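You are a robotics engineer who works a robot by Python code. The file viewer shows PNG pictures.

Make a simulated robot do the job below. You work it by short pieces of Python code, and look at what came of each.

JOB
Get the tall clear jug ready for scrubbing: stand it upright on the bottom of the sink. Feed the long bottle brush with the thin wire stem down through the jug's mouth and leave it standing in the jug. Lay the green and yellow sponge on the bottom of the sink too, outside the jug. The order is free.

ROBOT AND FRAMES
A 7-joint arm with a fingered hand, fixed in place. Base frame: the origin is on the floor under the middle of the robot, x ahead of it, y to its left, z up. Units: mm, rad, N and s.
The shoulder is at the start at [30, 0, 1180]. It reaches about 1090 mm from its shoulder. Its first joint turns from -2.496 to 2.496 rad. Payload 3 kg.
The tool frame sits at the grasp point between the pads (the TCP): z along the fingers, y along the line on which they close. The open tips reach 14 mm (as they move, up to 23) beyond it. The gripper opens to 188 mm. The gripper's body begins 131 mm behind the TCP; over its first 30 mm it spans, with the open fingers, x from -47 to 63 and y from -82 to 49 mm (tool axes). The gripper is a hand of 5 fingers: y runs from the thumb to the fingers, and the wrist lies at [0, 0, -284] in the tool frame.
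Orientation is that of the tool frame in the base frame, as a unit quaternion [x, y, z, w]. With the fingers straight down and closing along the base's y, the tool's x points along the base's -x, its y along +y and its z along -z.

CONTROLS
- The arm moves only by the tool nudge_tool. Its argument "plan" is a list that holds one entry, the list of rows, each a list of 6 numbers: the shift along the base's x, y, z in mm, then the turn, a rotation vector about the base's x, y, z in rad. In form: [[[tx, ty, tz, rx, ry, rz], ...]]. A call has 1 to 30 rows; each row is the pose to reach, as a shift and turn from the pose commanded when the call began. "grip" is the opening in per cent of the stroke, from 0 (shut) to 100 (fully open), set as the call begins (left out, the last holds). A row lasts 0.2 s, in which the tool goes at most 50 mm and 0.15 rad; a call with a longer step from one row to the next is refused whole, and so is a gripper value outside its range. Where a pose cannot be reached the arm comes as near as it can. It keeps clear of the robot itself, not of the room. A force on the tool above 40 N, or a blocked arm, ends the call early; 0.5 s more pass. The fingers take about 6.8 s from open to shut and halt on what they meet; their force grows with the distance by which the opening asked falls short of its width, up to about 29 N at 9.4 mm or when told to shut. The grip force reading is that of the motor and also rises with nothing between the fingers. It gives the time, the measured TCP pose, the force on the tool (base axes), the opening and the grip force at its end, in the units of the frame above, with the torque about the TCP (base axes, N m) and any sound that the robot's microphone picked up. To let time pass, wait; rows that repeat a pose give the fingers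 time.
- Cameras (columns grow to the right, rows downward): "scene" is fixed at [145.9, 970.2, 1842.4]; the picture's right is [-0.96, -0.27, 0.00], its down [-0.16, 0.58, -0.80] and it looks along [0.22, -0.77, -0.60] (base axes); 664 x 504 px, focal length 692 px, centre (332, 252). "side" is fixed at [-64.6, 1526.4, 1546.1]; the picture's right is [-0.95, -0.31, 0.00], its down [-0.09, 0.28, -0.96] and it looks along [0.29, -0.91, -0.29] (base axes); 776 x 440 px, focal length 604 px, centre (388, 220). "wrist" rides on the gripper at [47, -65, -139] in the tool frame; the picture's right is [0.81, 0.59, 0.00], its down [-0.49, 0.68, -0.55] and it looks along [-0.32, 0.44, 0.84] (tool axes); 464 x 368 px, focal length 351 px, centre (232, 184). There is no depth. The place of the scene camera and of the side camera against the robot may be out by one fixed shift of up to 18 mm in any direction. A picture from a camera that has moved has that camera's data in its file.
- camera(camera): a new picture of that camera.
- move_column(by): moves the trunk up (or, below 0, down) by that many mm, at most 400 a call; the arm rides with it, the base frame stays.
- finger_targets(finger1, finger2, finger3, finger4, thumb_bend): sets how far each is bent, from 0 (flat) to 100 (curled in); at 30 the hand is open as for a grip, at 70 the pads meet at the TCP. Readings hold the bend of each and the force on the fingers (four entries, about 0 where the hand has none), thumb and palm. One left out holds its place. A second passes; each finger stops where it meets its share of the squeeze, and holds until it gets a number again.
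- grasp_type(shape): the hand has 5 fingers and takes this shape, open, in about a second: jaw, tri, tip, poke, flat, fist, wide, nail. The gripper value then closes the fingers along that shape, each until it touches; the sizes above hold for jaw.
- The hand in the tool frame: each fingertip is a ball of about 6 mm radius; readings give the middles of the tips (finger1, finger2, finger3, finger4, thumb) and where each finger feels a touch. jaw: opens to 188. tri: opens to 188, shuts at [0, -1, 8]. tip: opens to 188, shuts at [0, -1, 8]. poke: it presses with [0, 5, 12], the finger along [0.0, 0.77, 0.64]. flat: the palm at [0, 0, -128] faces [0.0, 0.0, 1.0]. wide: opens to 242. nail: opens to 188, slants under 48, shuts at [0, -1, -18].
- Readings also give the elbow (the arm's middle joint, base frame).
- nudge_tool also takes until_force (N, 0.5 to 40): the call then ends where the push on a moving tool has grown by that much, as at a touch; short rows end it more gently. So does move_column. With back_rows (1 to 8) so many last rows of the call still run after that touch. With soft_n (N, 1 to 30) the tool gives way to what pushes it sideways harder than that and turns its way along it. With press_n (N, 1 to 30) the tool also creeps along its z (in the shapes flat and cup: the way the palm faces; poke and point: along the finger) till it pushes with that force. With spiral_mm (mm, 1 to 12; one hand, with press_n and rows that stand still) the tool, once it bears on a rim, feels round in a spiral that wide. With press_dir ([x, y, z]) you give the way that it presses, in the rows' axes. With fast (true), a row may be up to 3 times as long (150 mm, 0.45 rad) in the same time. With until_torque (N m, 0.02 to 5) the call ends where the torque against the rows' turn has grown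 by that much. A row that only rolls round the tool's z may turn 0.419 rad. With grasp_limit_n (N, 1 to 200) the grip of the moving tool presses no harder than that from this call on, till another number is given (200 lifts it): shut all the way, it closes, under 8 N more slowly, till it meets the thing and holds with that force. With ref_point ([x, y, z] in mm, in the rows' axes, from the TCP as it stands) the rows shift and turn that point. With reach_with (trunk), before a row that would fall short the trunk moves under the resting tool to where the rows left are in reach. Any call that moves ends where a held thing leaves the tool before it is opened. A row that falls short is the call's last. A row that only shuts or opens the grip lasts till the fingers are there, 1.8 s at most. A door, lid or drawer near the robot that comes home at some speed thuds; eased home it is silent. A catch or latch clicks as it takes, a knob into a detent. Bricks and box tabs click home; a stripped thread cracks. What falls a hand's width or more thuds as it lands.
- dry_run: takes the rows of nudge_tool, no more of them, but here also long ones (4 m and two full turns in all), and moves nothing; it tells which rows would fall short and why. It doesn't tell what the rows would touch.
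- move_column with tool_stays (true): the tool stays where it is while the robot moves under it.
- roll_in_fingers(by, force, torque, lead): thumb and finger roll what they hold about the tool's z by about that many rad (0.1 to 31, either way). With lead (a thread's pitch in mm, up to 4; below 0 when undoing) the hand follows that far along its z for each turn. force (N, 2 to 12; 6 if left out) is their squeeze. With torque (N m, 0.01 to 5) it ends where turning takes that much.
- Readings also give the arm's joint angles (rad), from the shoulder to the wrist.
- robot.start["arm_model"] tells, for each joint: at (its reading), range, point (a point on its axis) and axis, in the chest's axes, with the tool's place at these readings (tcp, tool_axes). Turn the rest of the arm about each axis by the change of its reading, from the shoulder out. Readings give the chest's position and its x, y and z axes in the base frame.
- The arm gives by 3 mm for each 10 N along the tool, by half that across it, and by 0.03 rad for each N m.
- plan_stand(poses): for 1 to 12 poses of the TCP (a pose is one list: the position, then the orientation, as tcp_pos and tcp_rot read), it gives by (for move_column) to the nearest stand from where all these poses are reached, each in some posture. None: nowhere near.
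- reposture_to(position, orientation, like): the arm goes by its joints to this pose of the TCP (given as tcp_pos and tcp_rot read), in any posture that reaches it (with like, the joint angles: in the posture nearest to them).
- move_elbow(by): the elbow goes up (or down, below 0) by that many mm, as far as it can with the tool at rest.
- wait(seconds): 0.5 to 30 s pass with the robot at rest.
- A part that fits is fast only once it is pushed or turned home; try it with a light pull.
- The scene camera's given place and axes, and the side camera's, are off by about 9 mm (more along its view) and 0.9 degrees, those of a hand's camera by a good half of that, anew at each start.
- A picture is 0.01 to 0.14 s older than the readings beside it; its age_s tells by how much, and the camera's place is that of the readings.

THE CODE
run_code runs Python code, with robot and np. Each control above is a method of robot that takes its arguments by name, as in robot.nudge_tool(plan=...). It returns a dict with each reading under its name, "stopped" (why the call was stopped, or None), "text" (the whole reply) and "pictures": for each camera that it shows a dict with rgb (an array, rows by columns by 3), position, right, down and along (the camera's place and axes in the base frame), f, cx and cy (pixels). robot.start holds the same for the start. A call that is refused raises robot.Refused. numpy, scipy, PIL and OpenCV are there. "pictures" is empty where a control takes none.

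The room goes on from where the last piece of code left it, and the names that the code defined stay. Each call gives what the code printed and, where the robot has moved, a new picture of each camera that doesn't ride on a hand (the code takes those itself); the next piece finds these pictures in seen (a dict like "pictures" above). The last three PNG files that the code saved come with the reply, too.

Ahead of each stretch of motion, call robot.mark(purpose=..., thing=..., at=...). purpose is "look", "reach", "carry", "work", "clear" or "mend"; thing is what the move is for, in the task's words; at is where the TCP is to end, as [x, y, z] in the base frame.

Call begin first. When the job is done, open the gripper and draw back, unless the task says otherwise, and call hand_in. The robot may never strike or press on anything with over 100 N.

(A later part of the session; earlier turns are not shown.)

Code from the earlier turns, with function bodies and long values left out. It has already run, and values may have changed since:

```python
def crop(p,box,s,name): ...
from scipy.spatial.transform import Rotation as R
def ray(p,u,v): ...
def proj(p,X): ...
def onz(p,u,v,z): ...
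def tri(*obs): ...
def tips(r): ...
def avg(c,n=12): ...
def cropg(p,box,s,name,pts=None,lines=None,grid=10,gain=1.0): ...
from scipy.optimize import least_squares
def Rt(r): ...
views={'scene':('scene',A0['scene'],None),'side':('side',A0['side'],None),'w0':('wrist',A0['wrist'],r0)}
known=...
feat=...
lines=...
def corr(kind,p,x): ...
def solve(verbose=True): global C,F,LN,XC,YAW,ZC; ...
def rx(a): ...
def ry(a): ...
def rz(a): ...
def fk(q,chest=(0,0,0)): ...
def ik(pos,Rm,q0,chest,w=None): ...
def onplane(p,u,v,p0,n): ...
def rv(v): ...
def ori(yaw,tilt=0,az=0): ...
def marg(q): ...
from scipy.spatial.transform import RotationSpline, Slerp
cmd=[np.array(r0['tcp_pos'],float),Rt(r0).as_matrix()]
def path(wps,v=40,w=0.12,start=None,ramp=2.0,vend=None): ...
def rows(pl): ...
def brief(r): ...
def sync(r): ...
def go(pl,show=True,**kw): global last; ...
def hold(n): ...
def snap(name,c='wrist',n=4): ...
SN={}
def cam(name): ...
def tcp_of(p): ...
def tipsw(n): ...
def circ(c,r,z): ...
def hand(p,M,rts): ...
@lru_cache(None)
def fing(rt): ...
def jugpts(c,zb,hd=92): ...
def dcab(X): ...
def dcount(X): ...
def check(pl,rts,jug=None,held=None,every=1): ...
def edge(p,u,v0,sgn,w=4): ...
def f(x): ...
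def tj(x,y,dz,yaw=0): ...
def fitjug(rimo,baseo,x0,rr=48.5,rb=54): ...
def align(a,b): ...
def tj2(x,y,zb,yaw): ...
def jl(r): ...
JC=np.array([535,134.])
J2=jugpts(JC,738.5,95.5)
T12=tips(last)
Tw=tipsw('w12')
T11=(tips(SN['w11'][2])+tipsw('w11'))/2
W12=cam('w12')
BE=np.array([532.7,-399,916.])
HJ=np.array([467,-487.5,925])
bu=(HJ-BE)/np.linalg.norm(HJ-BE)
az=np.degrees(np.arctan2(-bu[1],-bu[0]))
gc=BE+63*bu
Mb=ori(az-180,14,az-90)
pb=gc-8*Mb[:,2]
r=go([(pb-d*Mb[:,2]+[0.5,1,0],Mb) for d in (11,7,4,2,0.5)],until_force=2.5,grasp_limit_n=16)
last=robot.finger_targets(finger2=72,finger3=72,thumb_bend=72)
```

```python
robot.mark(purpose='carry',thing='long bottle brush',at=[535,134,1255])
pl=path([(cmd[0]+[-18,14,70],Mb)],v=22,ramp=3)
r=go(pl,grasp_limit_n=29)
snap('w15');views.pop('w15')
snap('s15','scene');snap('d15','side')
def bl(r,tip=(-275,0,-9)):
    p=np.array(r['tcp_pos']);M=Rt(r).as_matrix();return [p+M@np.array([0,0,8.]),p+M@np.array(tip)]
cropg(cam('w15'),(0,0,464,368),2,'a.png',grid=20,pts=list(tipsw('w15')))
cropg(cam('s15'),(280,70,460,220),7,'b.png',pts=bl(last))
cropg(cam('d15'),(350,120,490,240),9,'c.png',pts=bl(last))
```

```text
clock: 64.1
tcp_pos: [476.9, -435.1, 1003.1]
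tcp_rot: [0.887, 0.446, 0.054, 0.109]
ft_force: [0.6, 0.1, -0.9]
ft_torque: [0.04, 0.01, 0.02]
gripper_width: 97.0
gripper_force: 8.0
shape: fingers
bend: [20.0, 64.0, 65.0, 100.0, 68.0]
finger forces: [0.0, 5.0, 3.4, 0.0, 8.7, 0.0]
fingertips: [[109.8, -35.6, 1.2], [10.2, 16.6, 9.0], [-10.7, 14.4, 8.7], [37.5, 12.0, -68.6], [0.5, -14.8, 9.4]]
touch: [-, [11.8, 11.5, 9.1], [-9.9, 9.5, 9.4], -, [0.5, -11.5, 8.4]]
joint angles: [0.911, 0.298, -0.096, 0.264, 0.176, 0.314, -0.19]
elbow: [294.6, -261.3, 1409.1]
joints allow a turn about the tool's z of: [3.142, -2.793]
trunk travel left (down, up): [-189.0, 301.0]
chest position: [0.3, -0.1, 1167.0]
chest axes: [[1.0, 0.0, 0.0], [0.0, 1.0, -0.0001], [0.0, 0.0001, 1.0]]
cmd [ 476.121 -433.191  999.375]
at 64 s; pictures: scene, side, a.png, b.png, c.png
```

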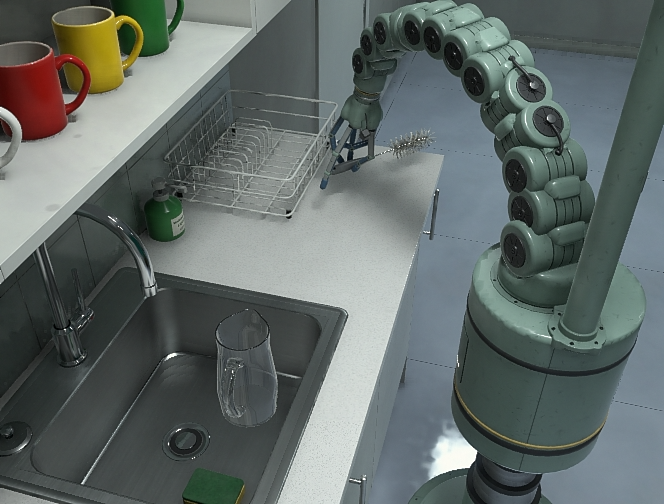

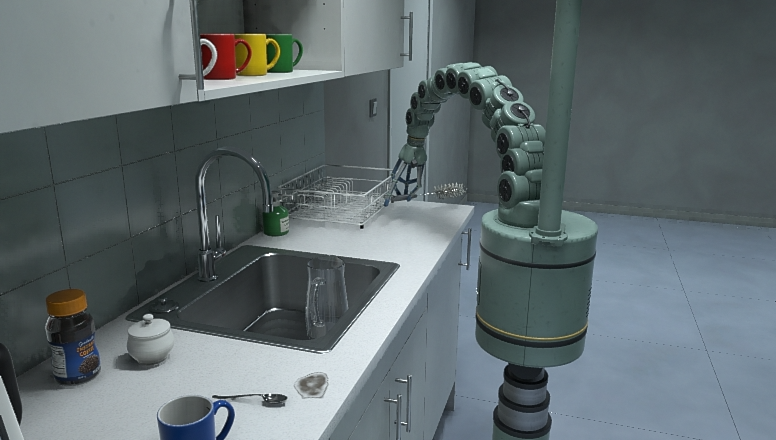

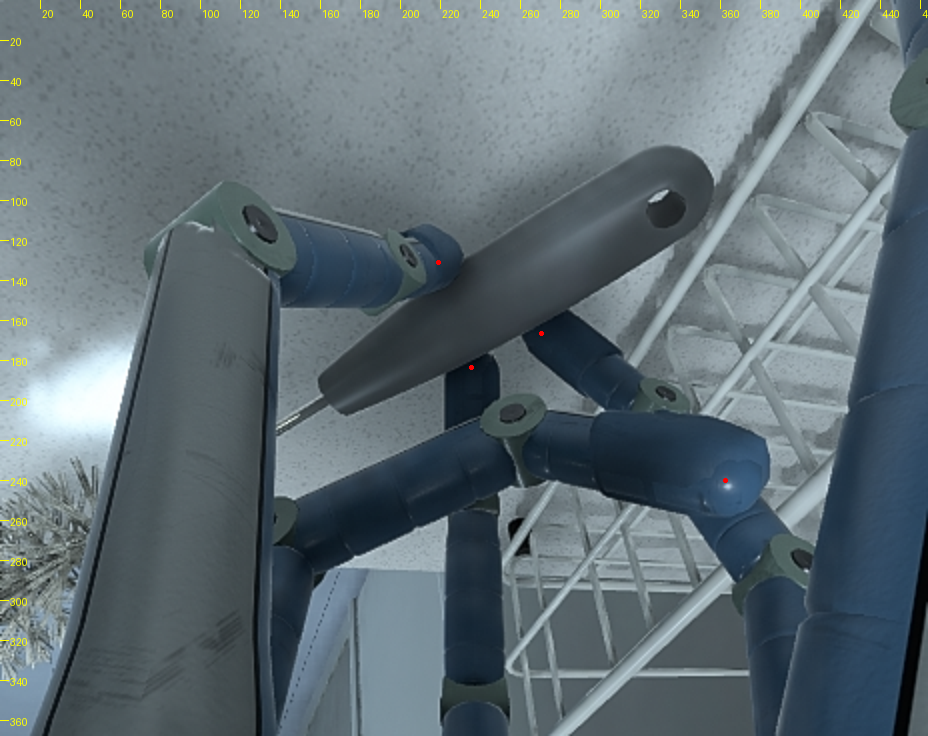

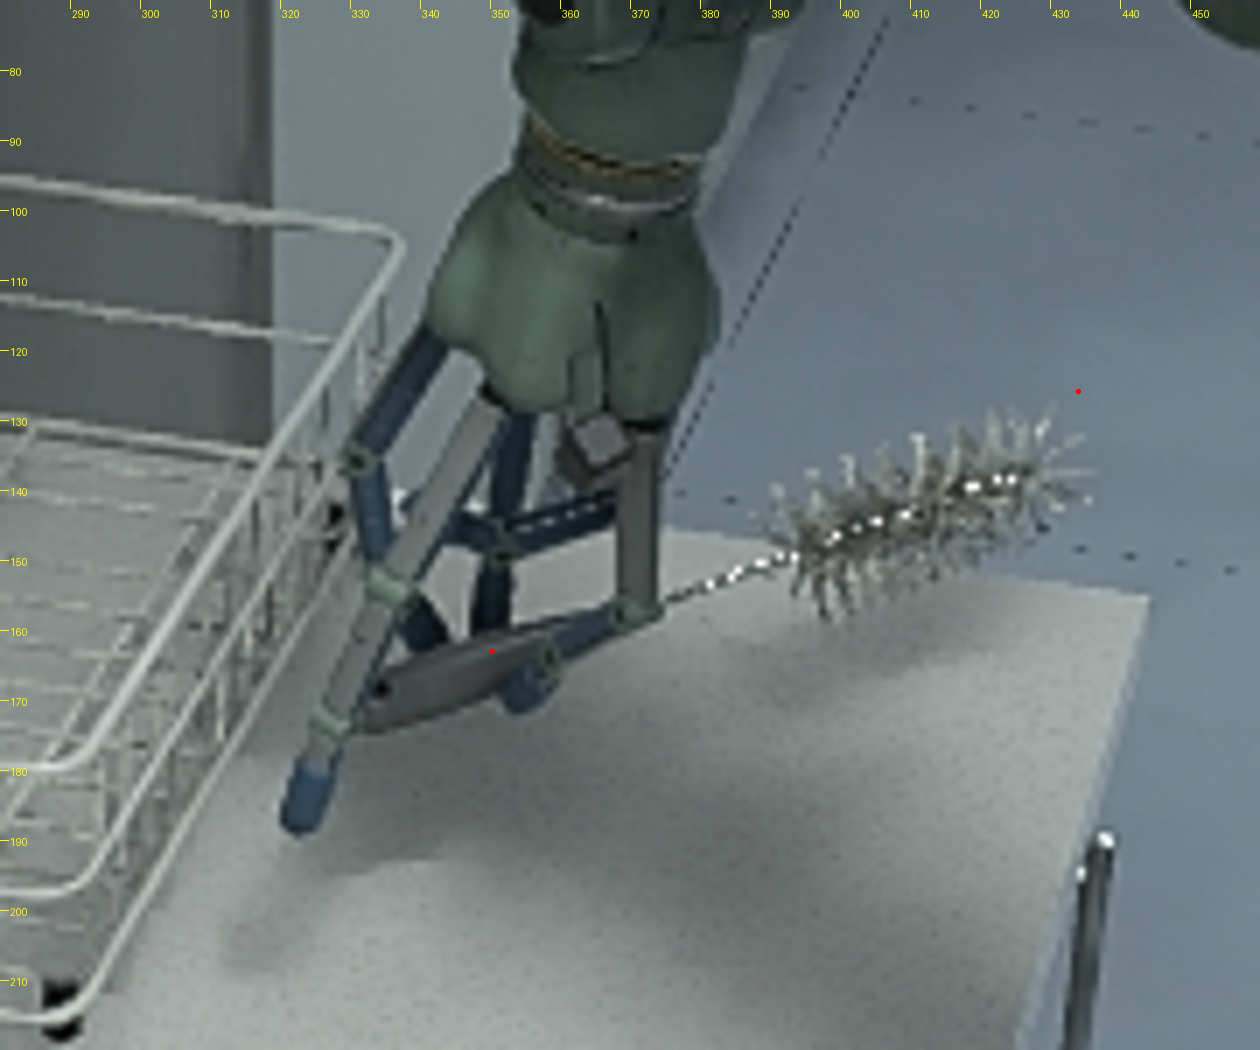

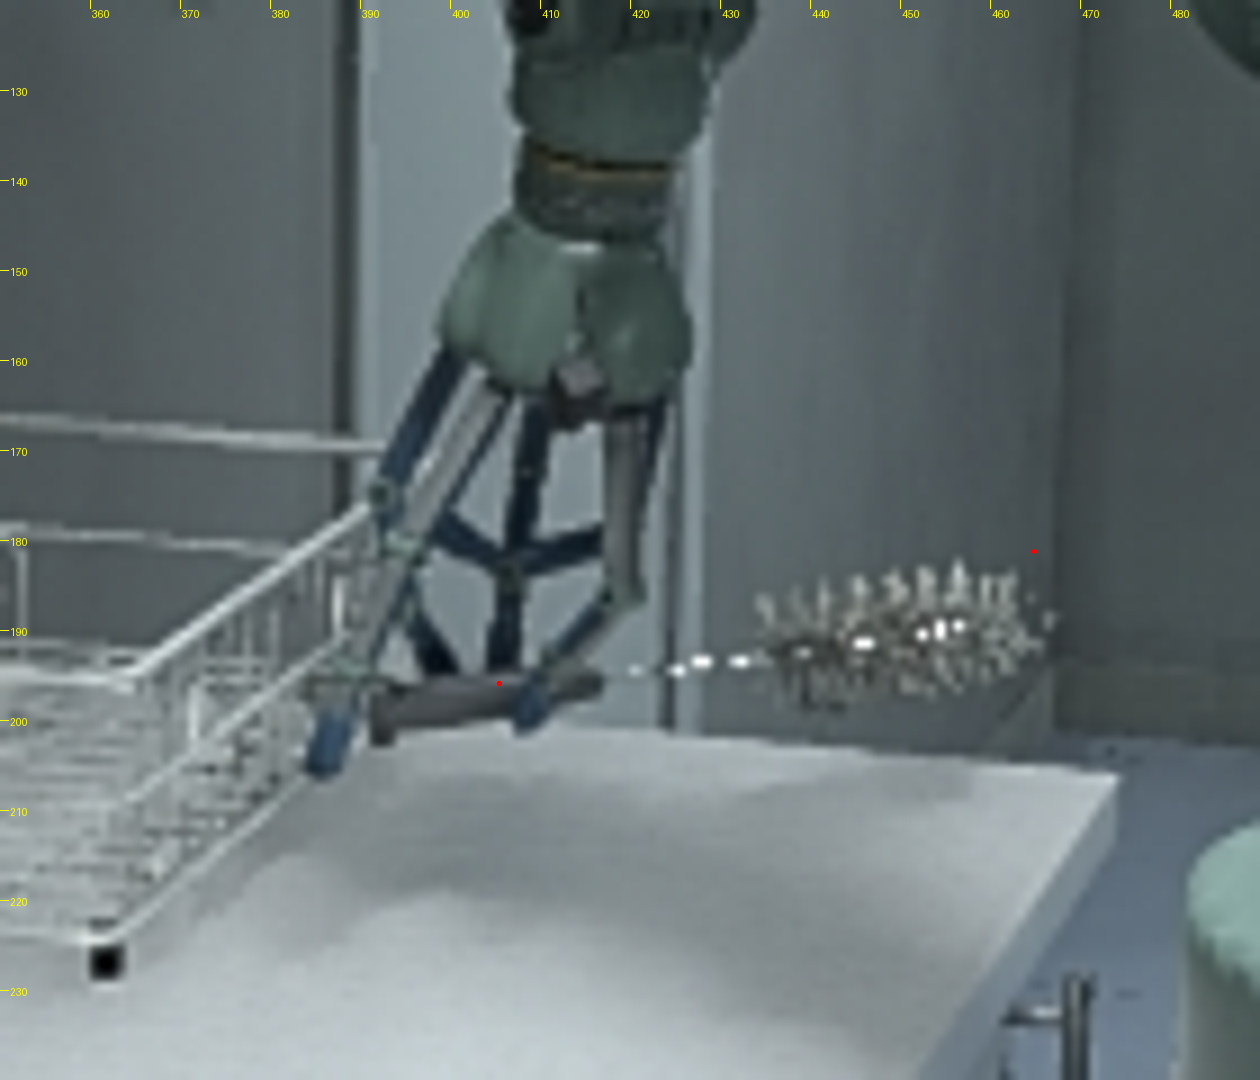

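```python
def fittip(obs,t,M,L=275):
    def f(x):
        u=np.array([-1,x[0],x[1]]);u/=np.linalg.norm(u);g=t+M@[0,0,8.5];dv=M@u;out=[]
        for c,a,b in obs:
            o,d=ray(c,a,b);N=np.cross(g-o,dv);out.append(d@N/np.linalg.norm(N)*c['f'])
        return out
    s=least_squares(f,[0,0.05]);u=np.array([-1,*s.x]);print(np.degrees(s.x),s.fun.round(1));return u/np.linalg.norm(u)
t,M=tcp_of(SN['w15'][1]);print(t)
S15,D15,W15=cam('s15'),cam('d15'),cam('w15')
X=tri((S15,430,137),(D15,461,189));print(X,M.T@(X[0]-t))
uT=fittip([(S15,424.5,138.3),(S15,393,149.5),(D15,456.5,189.4),(D15,432,193.5),(W15,139,216),(W15,20,285)],t,M)
def brushpts(uT):
    e1=np.cross(uT,[0,0,1.]);e1/=np.linalg.norm(e1);e2=np.cross(uT,e1);a=np.linspace(0,2*np.pi,16)[:-1];o=[]
    for s_ in np.arange(-63,281,4):
        r_=12 if s_<48 else 2 if s_<145 else 29
        o.append(np.array([0,0,8.5])+s_*uT+r_*(np.outer(np.cos(a),e1)+np.outer(np.sin(a),e2)))
    return np.vstack(o)
def bpose(tip,lean,h=72,L=277):
    d=-(np.array([np.cos(np.radians(h)),np.sin(np.radians(h)),0])*np.sin(np.radians(lean))+np.array([0,0,np.cos(np.radians(lean))]))
    M=ori(h-180,90-lean,h);M=align(M@uT,d)@M
    return np.array(tip,float)-L*d-M@[0,0,8.5],M
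pa,Ma=bpose((535,134,985),0);print(pa)
sl=Slerp([0,1],R.from_matrix([cmd[1],Ma]))
pl=path([((482,-300,1135),sl(.33).as_matrix()),((505,-80,1240),sl(.75).as_matrix()),(pa,Ma)],v=34,w=.1,ramp=3)
check(pl,[115,19,18,6,15],J2,held=brushpts(uT))
print(robot.dry_run(plan=[rows(pl)])['text'])
```

```text
[ 477.345 -435.562 1000.63 ]
(array([ 319.4, -639.8,  985.8]), [array([-1. ,  0.2]), array([ 0.7, -0.2])]) [-258.141   -7.926   13.418]
[0.173 2.66 ] [ 0.3  0.5 -0.6  0.3 -1.9  0.9]
[ 532.377  125.925 1262.394]
0 [ 476. -428. 1007.] q[ 0.91  0.29 -0.09  0.27  0.2   0.32 -0.22] e0 cab135 cnt78 tap570 rack34 jug387 | held cnt41 tap630 rack42 cab401 body451 jug446
1 [ 476. -416. 1022.] q[ 0.9   0.29 -0.07  0.26  0.23  0.34 -0.26] e0 cab134 cnt94 tap556 rack39 jug379 | held cnt43 tap615 rack42 cab383 body443 jug436
2 [ 477. -398. 1044.] q[ 0.9   0.28 -0.05  0.25  0.28  0.38 -0.31] e0 cab131 cnt116 tap534 rack44 jug368 | held cnt46 tap594 rack38 cab357 body432 jug423
3 [ 478. -376. 1069.] q[ 0.9   0.27 -0.03  0.24  0.32  0.42 -0.34] e0 cab128 cnt141 tap511 rack58 jug360 | held cnt48 tap569 rack49 cab328 body419 jug408
4 [ 479. -352. 1093.] q[ 0.9   0.26 -0.01  0.23  0.37  0.46 -0.36] e0 cab127 cnt165 tap490 rack69 jug355 | held cnt50 tap545 rack69 cab300 body407 jug396
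5 [ 480. -327. 1114.] q[ 0.89  0.26  0.01  0.23  0.42  0.49 -0.38] e0 cab127 cnt187 tap469 rack84 jug353 | held cnt51 tap521 rack89 cab274 body394 jug384
6 [ 482. -301. 1135.] q[ 0.89  0.26  0.02  0.22  0.47  0.52 -0.39] e0 cab126 cnt207 tap448 rack98 jug353 | held cnt50 tap495 rack101 cab249 body382 jug375
7 [ 484. -273. 1153.] q[ 0.88  0.25  0.04  0.22  0.52  0.54 -0.39] e0 cab125 cnt224 tap429 rack110 jug356 | held cnt49 tap470 rack103 cab227 body367 jug367
8 [ 486. -245. 1171.] q[ 0.86  0.25  0.05  0.23  0.57  0.56 -0.4 ] e0 cab123 cnt242 tap411 rack123 jug361 | held cnt49 tap445 rack96 cab206 body351 jug362
9 [ 489. -216. 1188.] q[ 0.84  0.24  0.07  0.23  0.62  0.58 -0.4 ] e0 cab120 cnt258 tap394 rack139 jug358 | held cnt50 tap421 rack90 cab186 body336 jug357
10 [ 492. -187. 1203.] q[ 0.82  0.24  0.08  0.25  0.67  0.59 -0.41] e0 cab117 cnt273 tap378 rack156 jug346 | held cnt52 tap397 rack84 cab168 body324 jug342
11 [ 496. -157. 1217.] q[ 0.8   0.23  0.1   0.26  0.72  0.59 -0.42] e0 cab113 cnt286 tap363 rack172 jug336 | held cnt54 tap374 rack77 cab151 body313 jug306
12 [ 500. -126. 1228.] q[ 0.77  0.23  0.11  0.28  0.76  0.59 -0.44] e0 cab110 cnt295 tap348 rack187 jug327 | held cnt57 tap351 rack78 cab137 body304 jug272
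13 [ 503.  -94. 1237.] q[ 0.73  0.22  0.12  0.31  0.8   0.58 -0.47] e0 cab100 cnt299 tap333 rack198 jug317 | held cnt58 tap327 rack93 cab126 body296 jug233
14 [ 507.  -61. 1243.] q[ 0.69  0.22  0.13  0.33  0.84  0.57 -0.51] e0 cab93 cnt300 tap313 rack212 jug306 | held cnt60 tap303 rack121 cab118 body291 jug189
15 [ 511.  -29. 1249.] q[ 0.65  0.21  0.14  0.35  0.88  0.56 -0.56] e0 cab88 cnt301 tap283 rack230 jug298 | held cnt61 tap279 rack156 cab111 body291 jug143
16 [ 515.    4. 1253.] q[ 0.6   0.21  0.15  0.38  0.93  0.55 -0.61] e0 cab83 cnt301 tap254 rack239 jug289 | held cnt64 tap251 rack197 cab104 body295 jug95
17 [ 520.   37. 1257.] q[ 0.55  0.21  0.16  0.4   0.97  0.53 -0.66] e0 cab78 cnt301 tap224 rack241 jug281 | held cnt68 tap213 rack240 cab99 body305 jug51
18 [ 524.   69. 1260.] q[ 0.49  0.21  0.17  0.42  1.02  0.52 -0.71] e0 cab75 cnt300 tap194 rack237 jug271 | held cnt75 tap173 rack284 cab94 body318 jug33
19 [ 528.   98. 1262.] q[ 0.44  0.21  0.18  0.43  1.07  0.51 -0.76] e0 cab72 cnt300 tap169 rack231 jug264 | held cnt84 tap141 rack320 cab92 body332 jug36
20 [ 531.  117. 1262.] q[ 0.4   0.21  0.19  0.44  1.1   0.51 -0.8 ] e0 cab70 cnt300 tap152 rack229 jug261 | held cnt99 tap120 rack345 cab90 body342 jug38
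21 [ 532.  126. 1262.] q[ 0.38  0.21  0.19  0.44  1.12  0.5  -0.82] e0 cab70 cnt301 tap144 rack228 jug259 | held cnt107 tap110 rack357 cab90 body348 jug42
every row is in reach
fingertips at the last pose, as now bent (base frame): [[500.0, 142.0, 1373.0], [550.0, 129.0, 1274.0], [549.0, 129.0, 1252.0], [523.0, 59.0, 1303.0], [521.0, 138.0, 1263.0]]
at 64 s; pictures: scene, side
```

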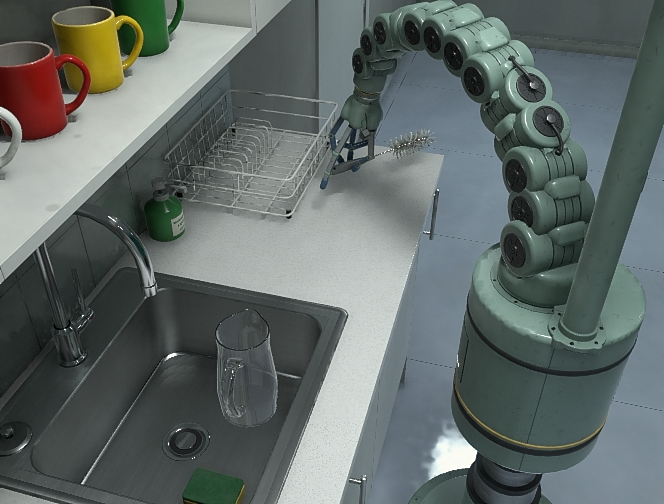

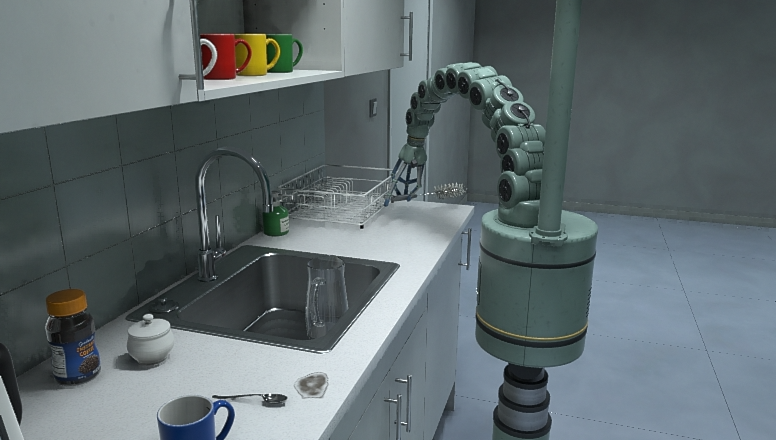

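```python
pl=path([((478,-305,1150),sl(.33).as_matrix()),((503,-80,1248),sl(.75).as_matrix()),(pa,Ma)],v=34,w=.1,ramp=3)
robot.mark(purpose='carry',thing='long bottle brush',at=pa.round().tolist())
r=go(pl)
snap('w16');views.pop('w16')
snap('s16','scene');snap('d16','side')
def bl(r):
    p=np.array(r['tcp_pos']);M=Rt(r).as_matrix();return [p+M@(np.array([0,0,8.5])+s_*uT) for s_ in (-63,0,48,145,277)]
Ls=[circ(JC,48.5,948.5),circ(JC,54,740)]
cropg(cam('w16'),(0,0,464,368),2,'a.png',grid=20,pts=list(tipsw('w16'))+bl(last),lines=Ls)
cropg(cam('s16'),(160,110,340,440),4,'b.png',pts=bl(last),lines=Ls)
cropg(cam('d16'),(270,70,420,340),5,'c.png',pts=bl(last),lines=Ls)
```

```text
clock: 69.0
tcp_pos: [530.0, 126.8, 1262.6]
tcp_rot: [0.588, 0.427, 0.554, -0.406]
ft_force: [-0.6, -0.4, -0.6]
ft_torque: [-0.01, -0.01, 0.04]
gripper_width: 97.1
gripper_force: 8.5
shape: fingers
bend: [20.0, 64.0, 65.0, 100.0, 68.0]
finger forces: [0.0, 4.7, 3.9, 0.0, 8.7, 0.1]
fingertips: [[109.8, -35.6, 1.2], [10.2, 16.6, 9.0], [-10.7, 14.4, 8.7], [37.5, 12.0, -68.6], [0.5, -14.8, 9.4]]
touch: [-, [12.0, 12.7, 10.0], [-10.9, 11.1, 9.7], -, [-0.5, -11.8, 8.4]]
joint angles: [0.269, 0.206, 0.326, 0.431, 0.913, 0.469, -0.73]
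elbow: [275.5, -196.8, 1410.7]
joints allow a turn about the tool's z of: [3.84, -2.443]
trunk travel left (down, up): [-189.0, 301.0]
chest position: [-0.1, -0.1, 1164.7]
chest axes: [[1.0, 0.0, 0.0], [0.0, 1.0, 0.0], [0.0, 0.0, 1.0]]
cmd [ 532.377  125.925 1262.394]
at 69 s; pictures: scene, side, a.png, b.png, c.png
```

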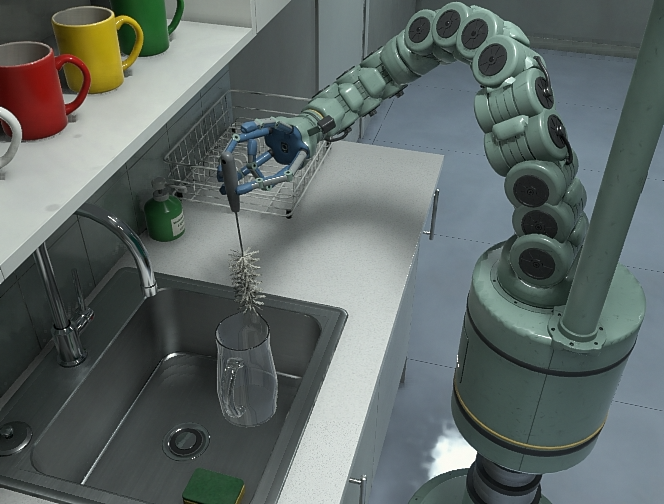

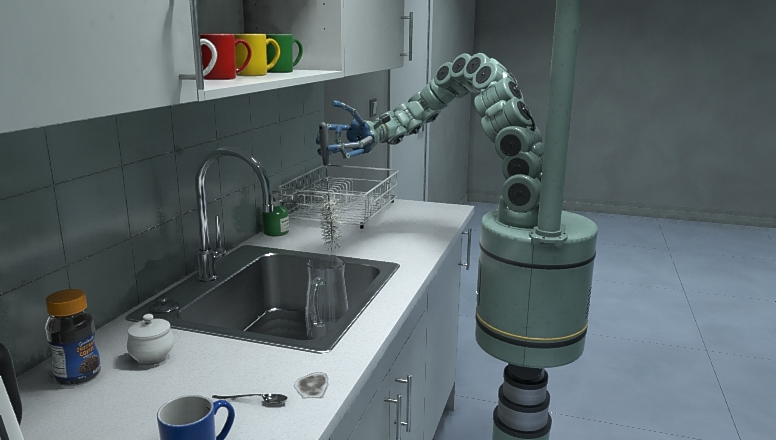

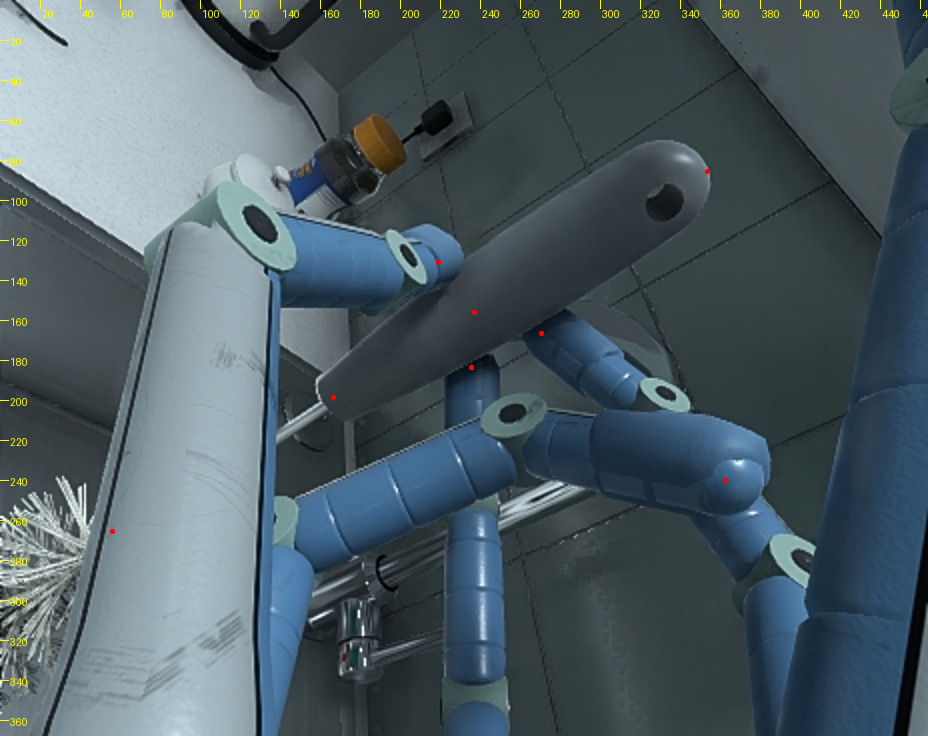

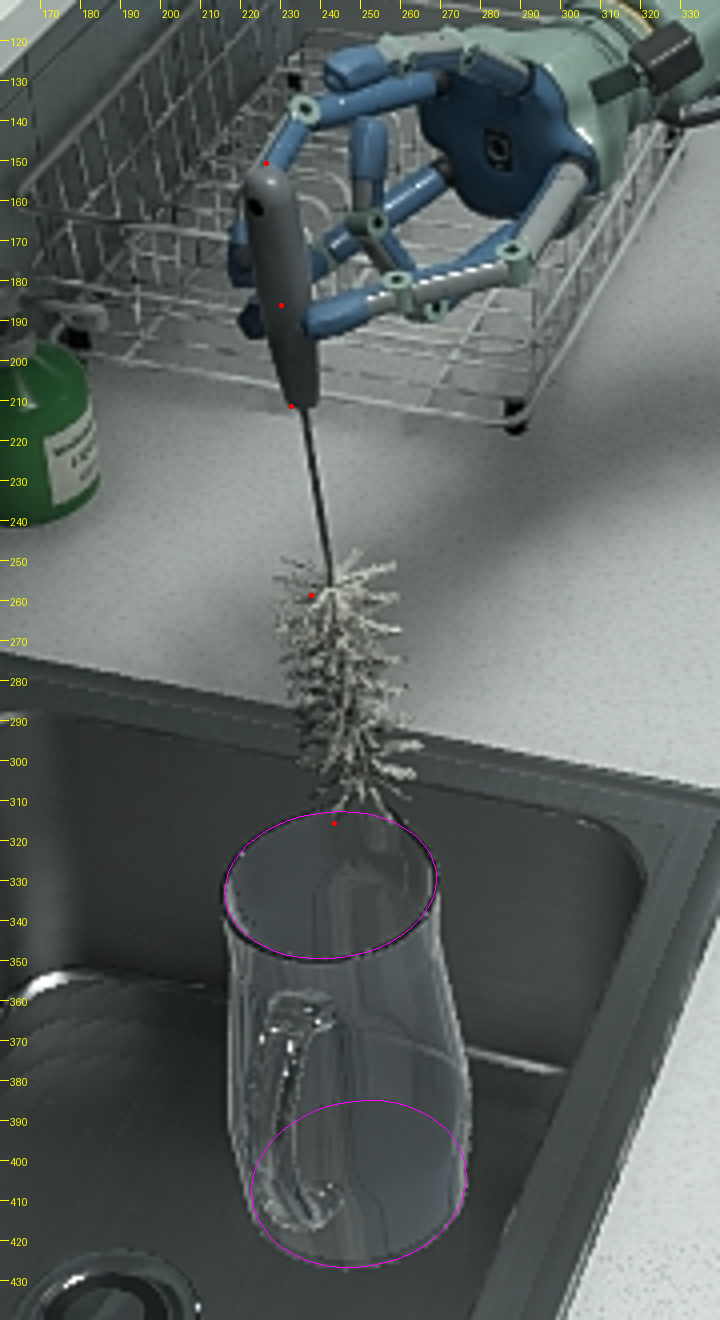

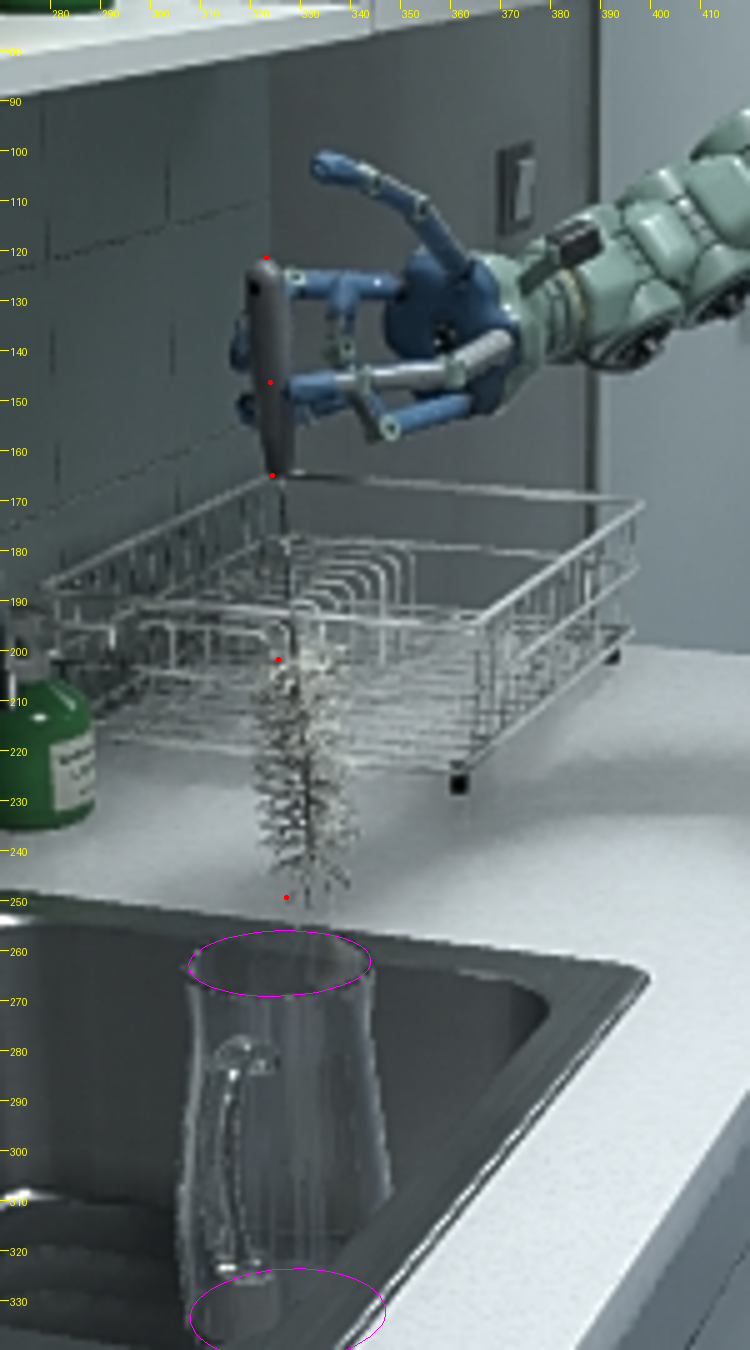

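```python
t,M=tcp_of(SN['w16'][1]);print(t)
S16,D16,W16=cam('s16'),cam('d16'),cam('w16')
for o in [((S16,242.3,256),(D16,329,201),(W16,50,279)),((S16,251.8,315),(D16,331.9,251)),((S16,235.8,211.5),(D16,326,165),(W16,163,203))]:
    X=tri(*o);print(X,M.T@(X[0]-t))
uT=fittip([(S16,242.3,256),(S16,250.5,305),(D16,328.7,197),(D16,331.5,240),(W16,139,219),(W16,45,283)],t,M)
print('tip now',t+M@([0,0,8.5]+277*uT))
hv=np.array([np.cos(np.radians(72)),np.sin(np.radians(72)),0])
J3=np.array([*JC,0])
w1=bpose(J3+[0,0,960],0);w2=bpose(J3+[0,0,880]-4*hv,3);w3=bpose(J3+[0,0,815]-12*hv,8);w4=bpose(J3+[0,0,770]-17*hv,13);w5=bpose(J3+[0,0,746]-17*hv,14)
pl=path([w1,w2,w3,w4],v=22,w=.06,ramp=2)
check(pl+[w5],[115,19,18,6,15],J2,held=brushpts(uT))
print(robot.dry_run(plan=[rows(pl+[w5])])['text'])
cropg(W16,(0,150,240,368),4,'a.png',grid=20,pts=[t+M@([0,0,8.5]+s_*uT) for s_ in (48,70,145,170,200)])
```

```text
[ 528.815  127.149 1262.775]
(array([ 528.1,  123.1, 1117.1]), [array([-0.1, -0.4]), array([-0.3, -0. ]), array([-2.3, -0.1])]) [-145.678    0.975    3.874]
(array([522.6, 118.6, 977.4]), [array([-0.6,  0. ]), array([0.4, 0. ])]) [-285.506   -2.481    5.526]
(array([ 529.7,  130.8, 1213.4]), [array([-0.4, -0.5]), array([0.1, 0.2]), array([-0.6, -0.5])]) [-49.098  -0.141   6.432]
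[ 0.657 -2.176] [ 0.  -0.1 -0.3  0.3  0.4 -0.3]
tip now [525.839 110.143 986.506]
0 [ 532.  126. 1258.] q[ 0.26  0.22  0.34  0.43  0.92  0.47 -0.76] e0 cab73 cnt295 tap143 rack218 jug253 | held cnt94 tap118 rack343 cab94 body340 jug34
1 [ 532.  126. 1247.] q[ 0.26  0.24  0.35  0.43  0.93  0.48 -0.82] e0 cab80 cnt278 tap139 rack199 jug240 | held cnt94 tap113 rack354 cab105 body346 jug27
2 [ 532.  126. 1226.] q[ 0.25  0.26  0.36  0.43  0.93  0.48 -0.88] e0 cab95 cnt253 tap133 rack181 jug218 | held cnt86 tap114 rack357 cab125 body348 jug20
3 [ 533.  128. 1205.] q[ 0.24  0.27  0.37  0.43  0.92  0.48 -0.92] e0 cab111 cnt236 tap128 rack168 jug198 | held cnt79 tap120 rack357 cab145 body347 jug16
4 [ 534.  131. 1185.] q[ 0.23  0.28  0.37  0.43  0.92  0.48 -0.95] e0 cab127 cnt219 tap123 rack158 jug179 | held cnt75 tap123 rack358 cab166 body347 jug12
5 [ 535.  135. 1165.] q[ 0.22  0.29  0.37  0.43  0.92  0.47 -0.99] e0 cab145 cnt203 tap118 rack150 jug159 | held cnt74 tap119 rack360 cab186 body346 jug12
6 [ 536.  138. 1144.] q[ 0.2   0.31  0.37  0.43  0.92  0.47 -1.02] e0 cab163 cnt186 tap114 rack143 jug140 | held cnt72 tap114 rack363 cab207 body345 jug12
7 [ 538.  142. 1124.] q[ 0.19  0.32  0.37  0.42  0.92  0.46 -1.04] e0 cab181 cnt170 tap110 rack138 jug121 | held cnt70 tap108 rack366 cab227 body344 jug11
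8 [ 539.  147. 1104.] q[ 0.17  0.33  0.37  0.42  0.93  0.45 -1.06] e0 cab200 cnt154 tap104 rack135 jug102 | held cnt67 tap100 rack370 cab247 body342 jug9
9 [ 541.  153. 1084.] q[ 0.15  0.34  0.37  0.42  0.94  0.44 -1.08] e0 cab201 cnt139 tap100 rack132 jug84 | held cnt65 tap93 rack374 cab267 body341 jug6
10 [ 543.  160. 1064.] q[ 0.12  0.34  0.36  0.42  0.95  0.43 -1.1 ] e0 cab199 cnt125 tap98 rack132 jug67 | held cnt49 tap85 rack378 cab286 body340 jug1
11 [ 545.  166. 1049.] q[ 0.1   0.35  0.36  0.42  0.97  0.42 -1.11] e0 cab197 cnt114 tap98 rack132 jug55 | held cnt34 tap78 rack381 cab302 body339 jug8
12 [ 546.  169. 1041.] q[ 0.09  0.35  0.36  0.42  0.97  0.41 -1.12] e0 cab196 cnt109 tap99 rack133 jug49 | held cnt27 tap76 rack382 cab309 body339 jug8
13 [ 548.  174. 1017.] q[ 0.06  0.37  0.36  0.41  0.99  0.41 -1.15] e0 cab198 cnt87 tap100 rack128 jug29 | held cnt2 tap78 rack389 cab334 body339 jug9
every row is in reach
fingertips at the last pose, as now bent (base frame): [[522.0, 206.0, 1125.0], [566.0, 178.0, 1026.0], [564.0, 174.0, 1004.0], [541.0, 113.0, 1067.0], [536.0, 186.0, 1015.0]]
at 69 s; pictures: scene, side, a.png
```

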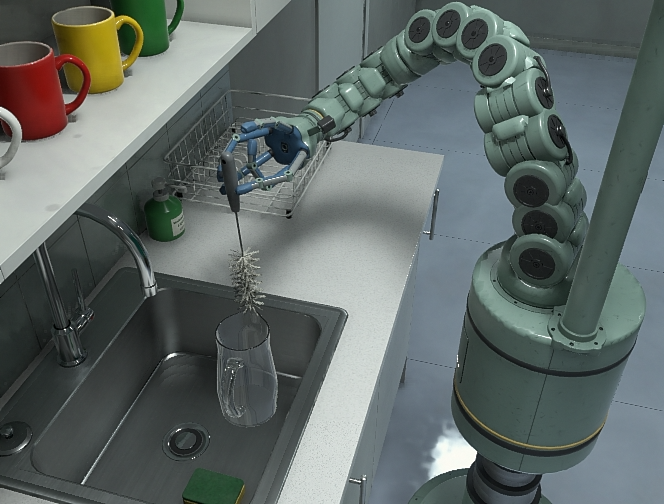

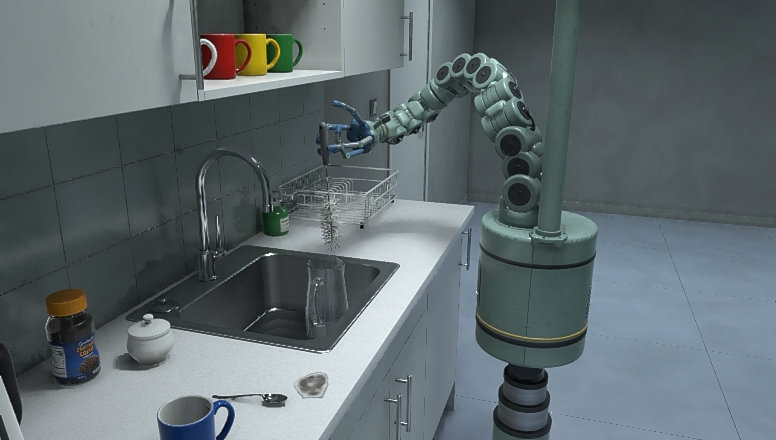

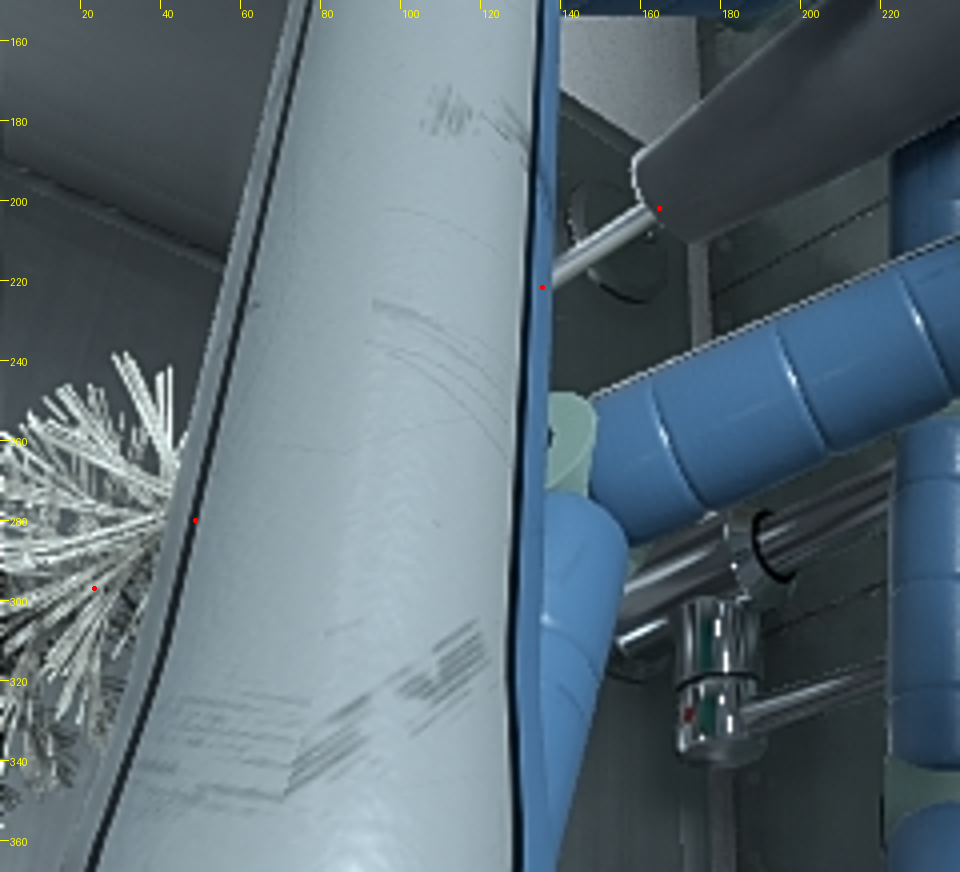

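```python
uT=np.array([-1,.003,-.028]);uT/=np.linalg.norm(uT)
J3=np.array([JC[0]+2,JC[1],0])
w1=bpose(J3+[0,0,965],0);w2=bpose(J3+[0,0,880]-3*hv,2);w3=bpose(J3+[0,0,815]-13*hv,7);w4=bpose(J3+[0,0,772]-19*hv,13)
pl=path([w1,w2,w3,w4],v=20,w=.05,ramp=2)
robot.mark(purpose='carry',thing='long bottle brush',at=bpose(J3+[0,0,746]-19*hv,15)[0].round().tolist())
r=go(pl)
snap('w17');views.pop('w17')
snap('s17','scene');snap('d17','side')
cropg(cam('w17'),(0,0,464,368),2,'a.png',grid=20,pts=list(tipsw('w17'))+bl(last),lines=Ls)
cropg(cam('s17'),(160,210,360,440),5,'b.png',pts=bl(last),lines=Ls)
cropg(cam('d17'),(270,160,440,350),6,'c.png',pts=bl(last),lines=Ls)
```

```text
clock: 72.2
tcp_pos: [546.7, 165.2, 1043.4]
tcp_rot: [0.626, 0.456, 0.511, -0.373]
ft_force: [-0.1, -0.3, -1.1]
ft_torque: [0.03, -0.01, -0.03]
gripper_width: 97.1
gripper_force: 8.9
shape: fingers
bend: [20.0, 64.0, 65.0, 100.0, 68.0]
finger forces: [0.0, 4.8, 3.9, 0.1, 8.6, 0.0]
fingertips: [[109.8, -35.6, 1.2], [10.2, 16.6, 9.0], [-10.7, 14.4, 8.7], [37.5, 12.0, -68.6], [0.5, -14.8, 9.4]]
touch: [-, [11.7, 11.0, 9.0], [-10.4, 10.4, 9.2], -, [-0.4, -11.8, 8.6]]
joint angles: [0.099, 0.346, 0.356, 0.417, 0.962, 0.412, -1.107]
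elbow: [355.0, -170.1, 1288.9]
joints allow a turn about the tool's z of: [4.189, -2.094]
trunk travel left (down, up): [-189.0, 301.0]
chest position: [0.1, -0.9, 1162.4]
chest axes: [[1.0, 0.0, -0.0002], [0.0, 1.0, 0.0001], [0.0002, -0.0001, 1.0]]
cmd [ 547.809  167.267 1043.58 ]
at 72 s; pictures: scene, side, a.png, b.png, c.png
```

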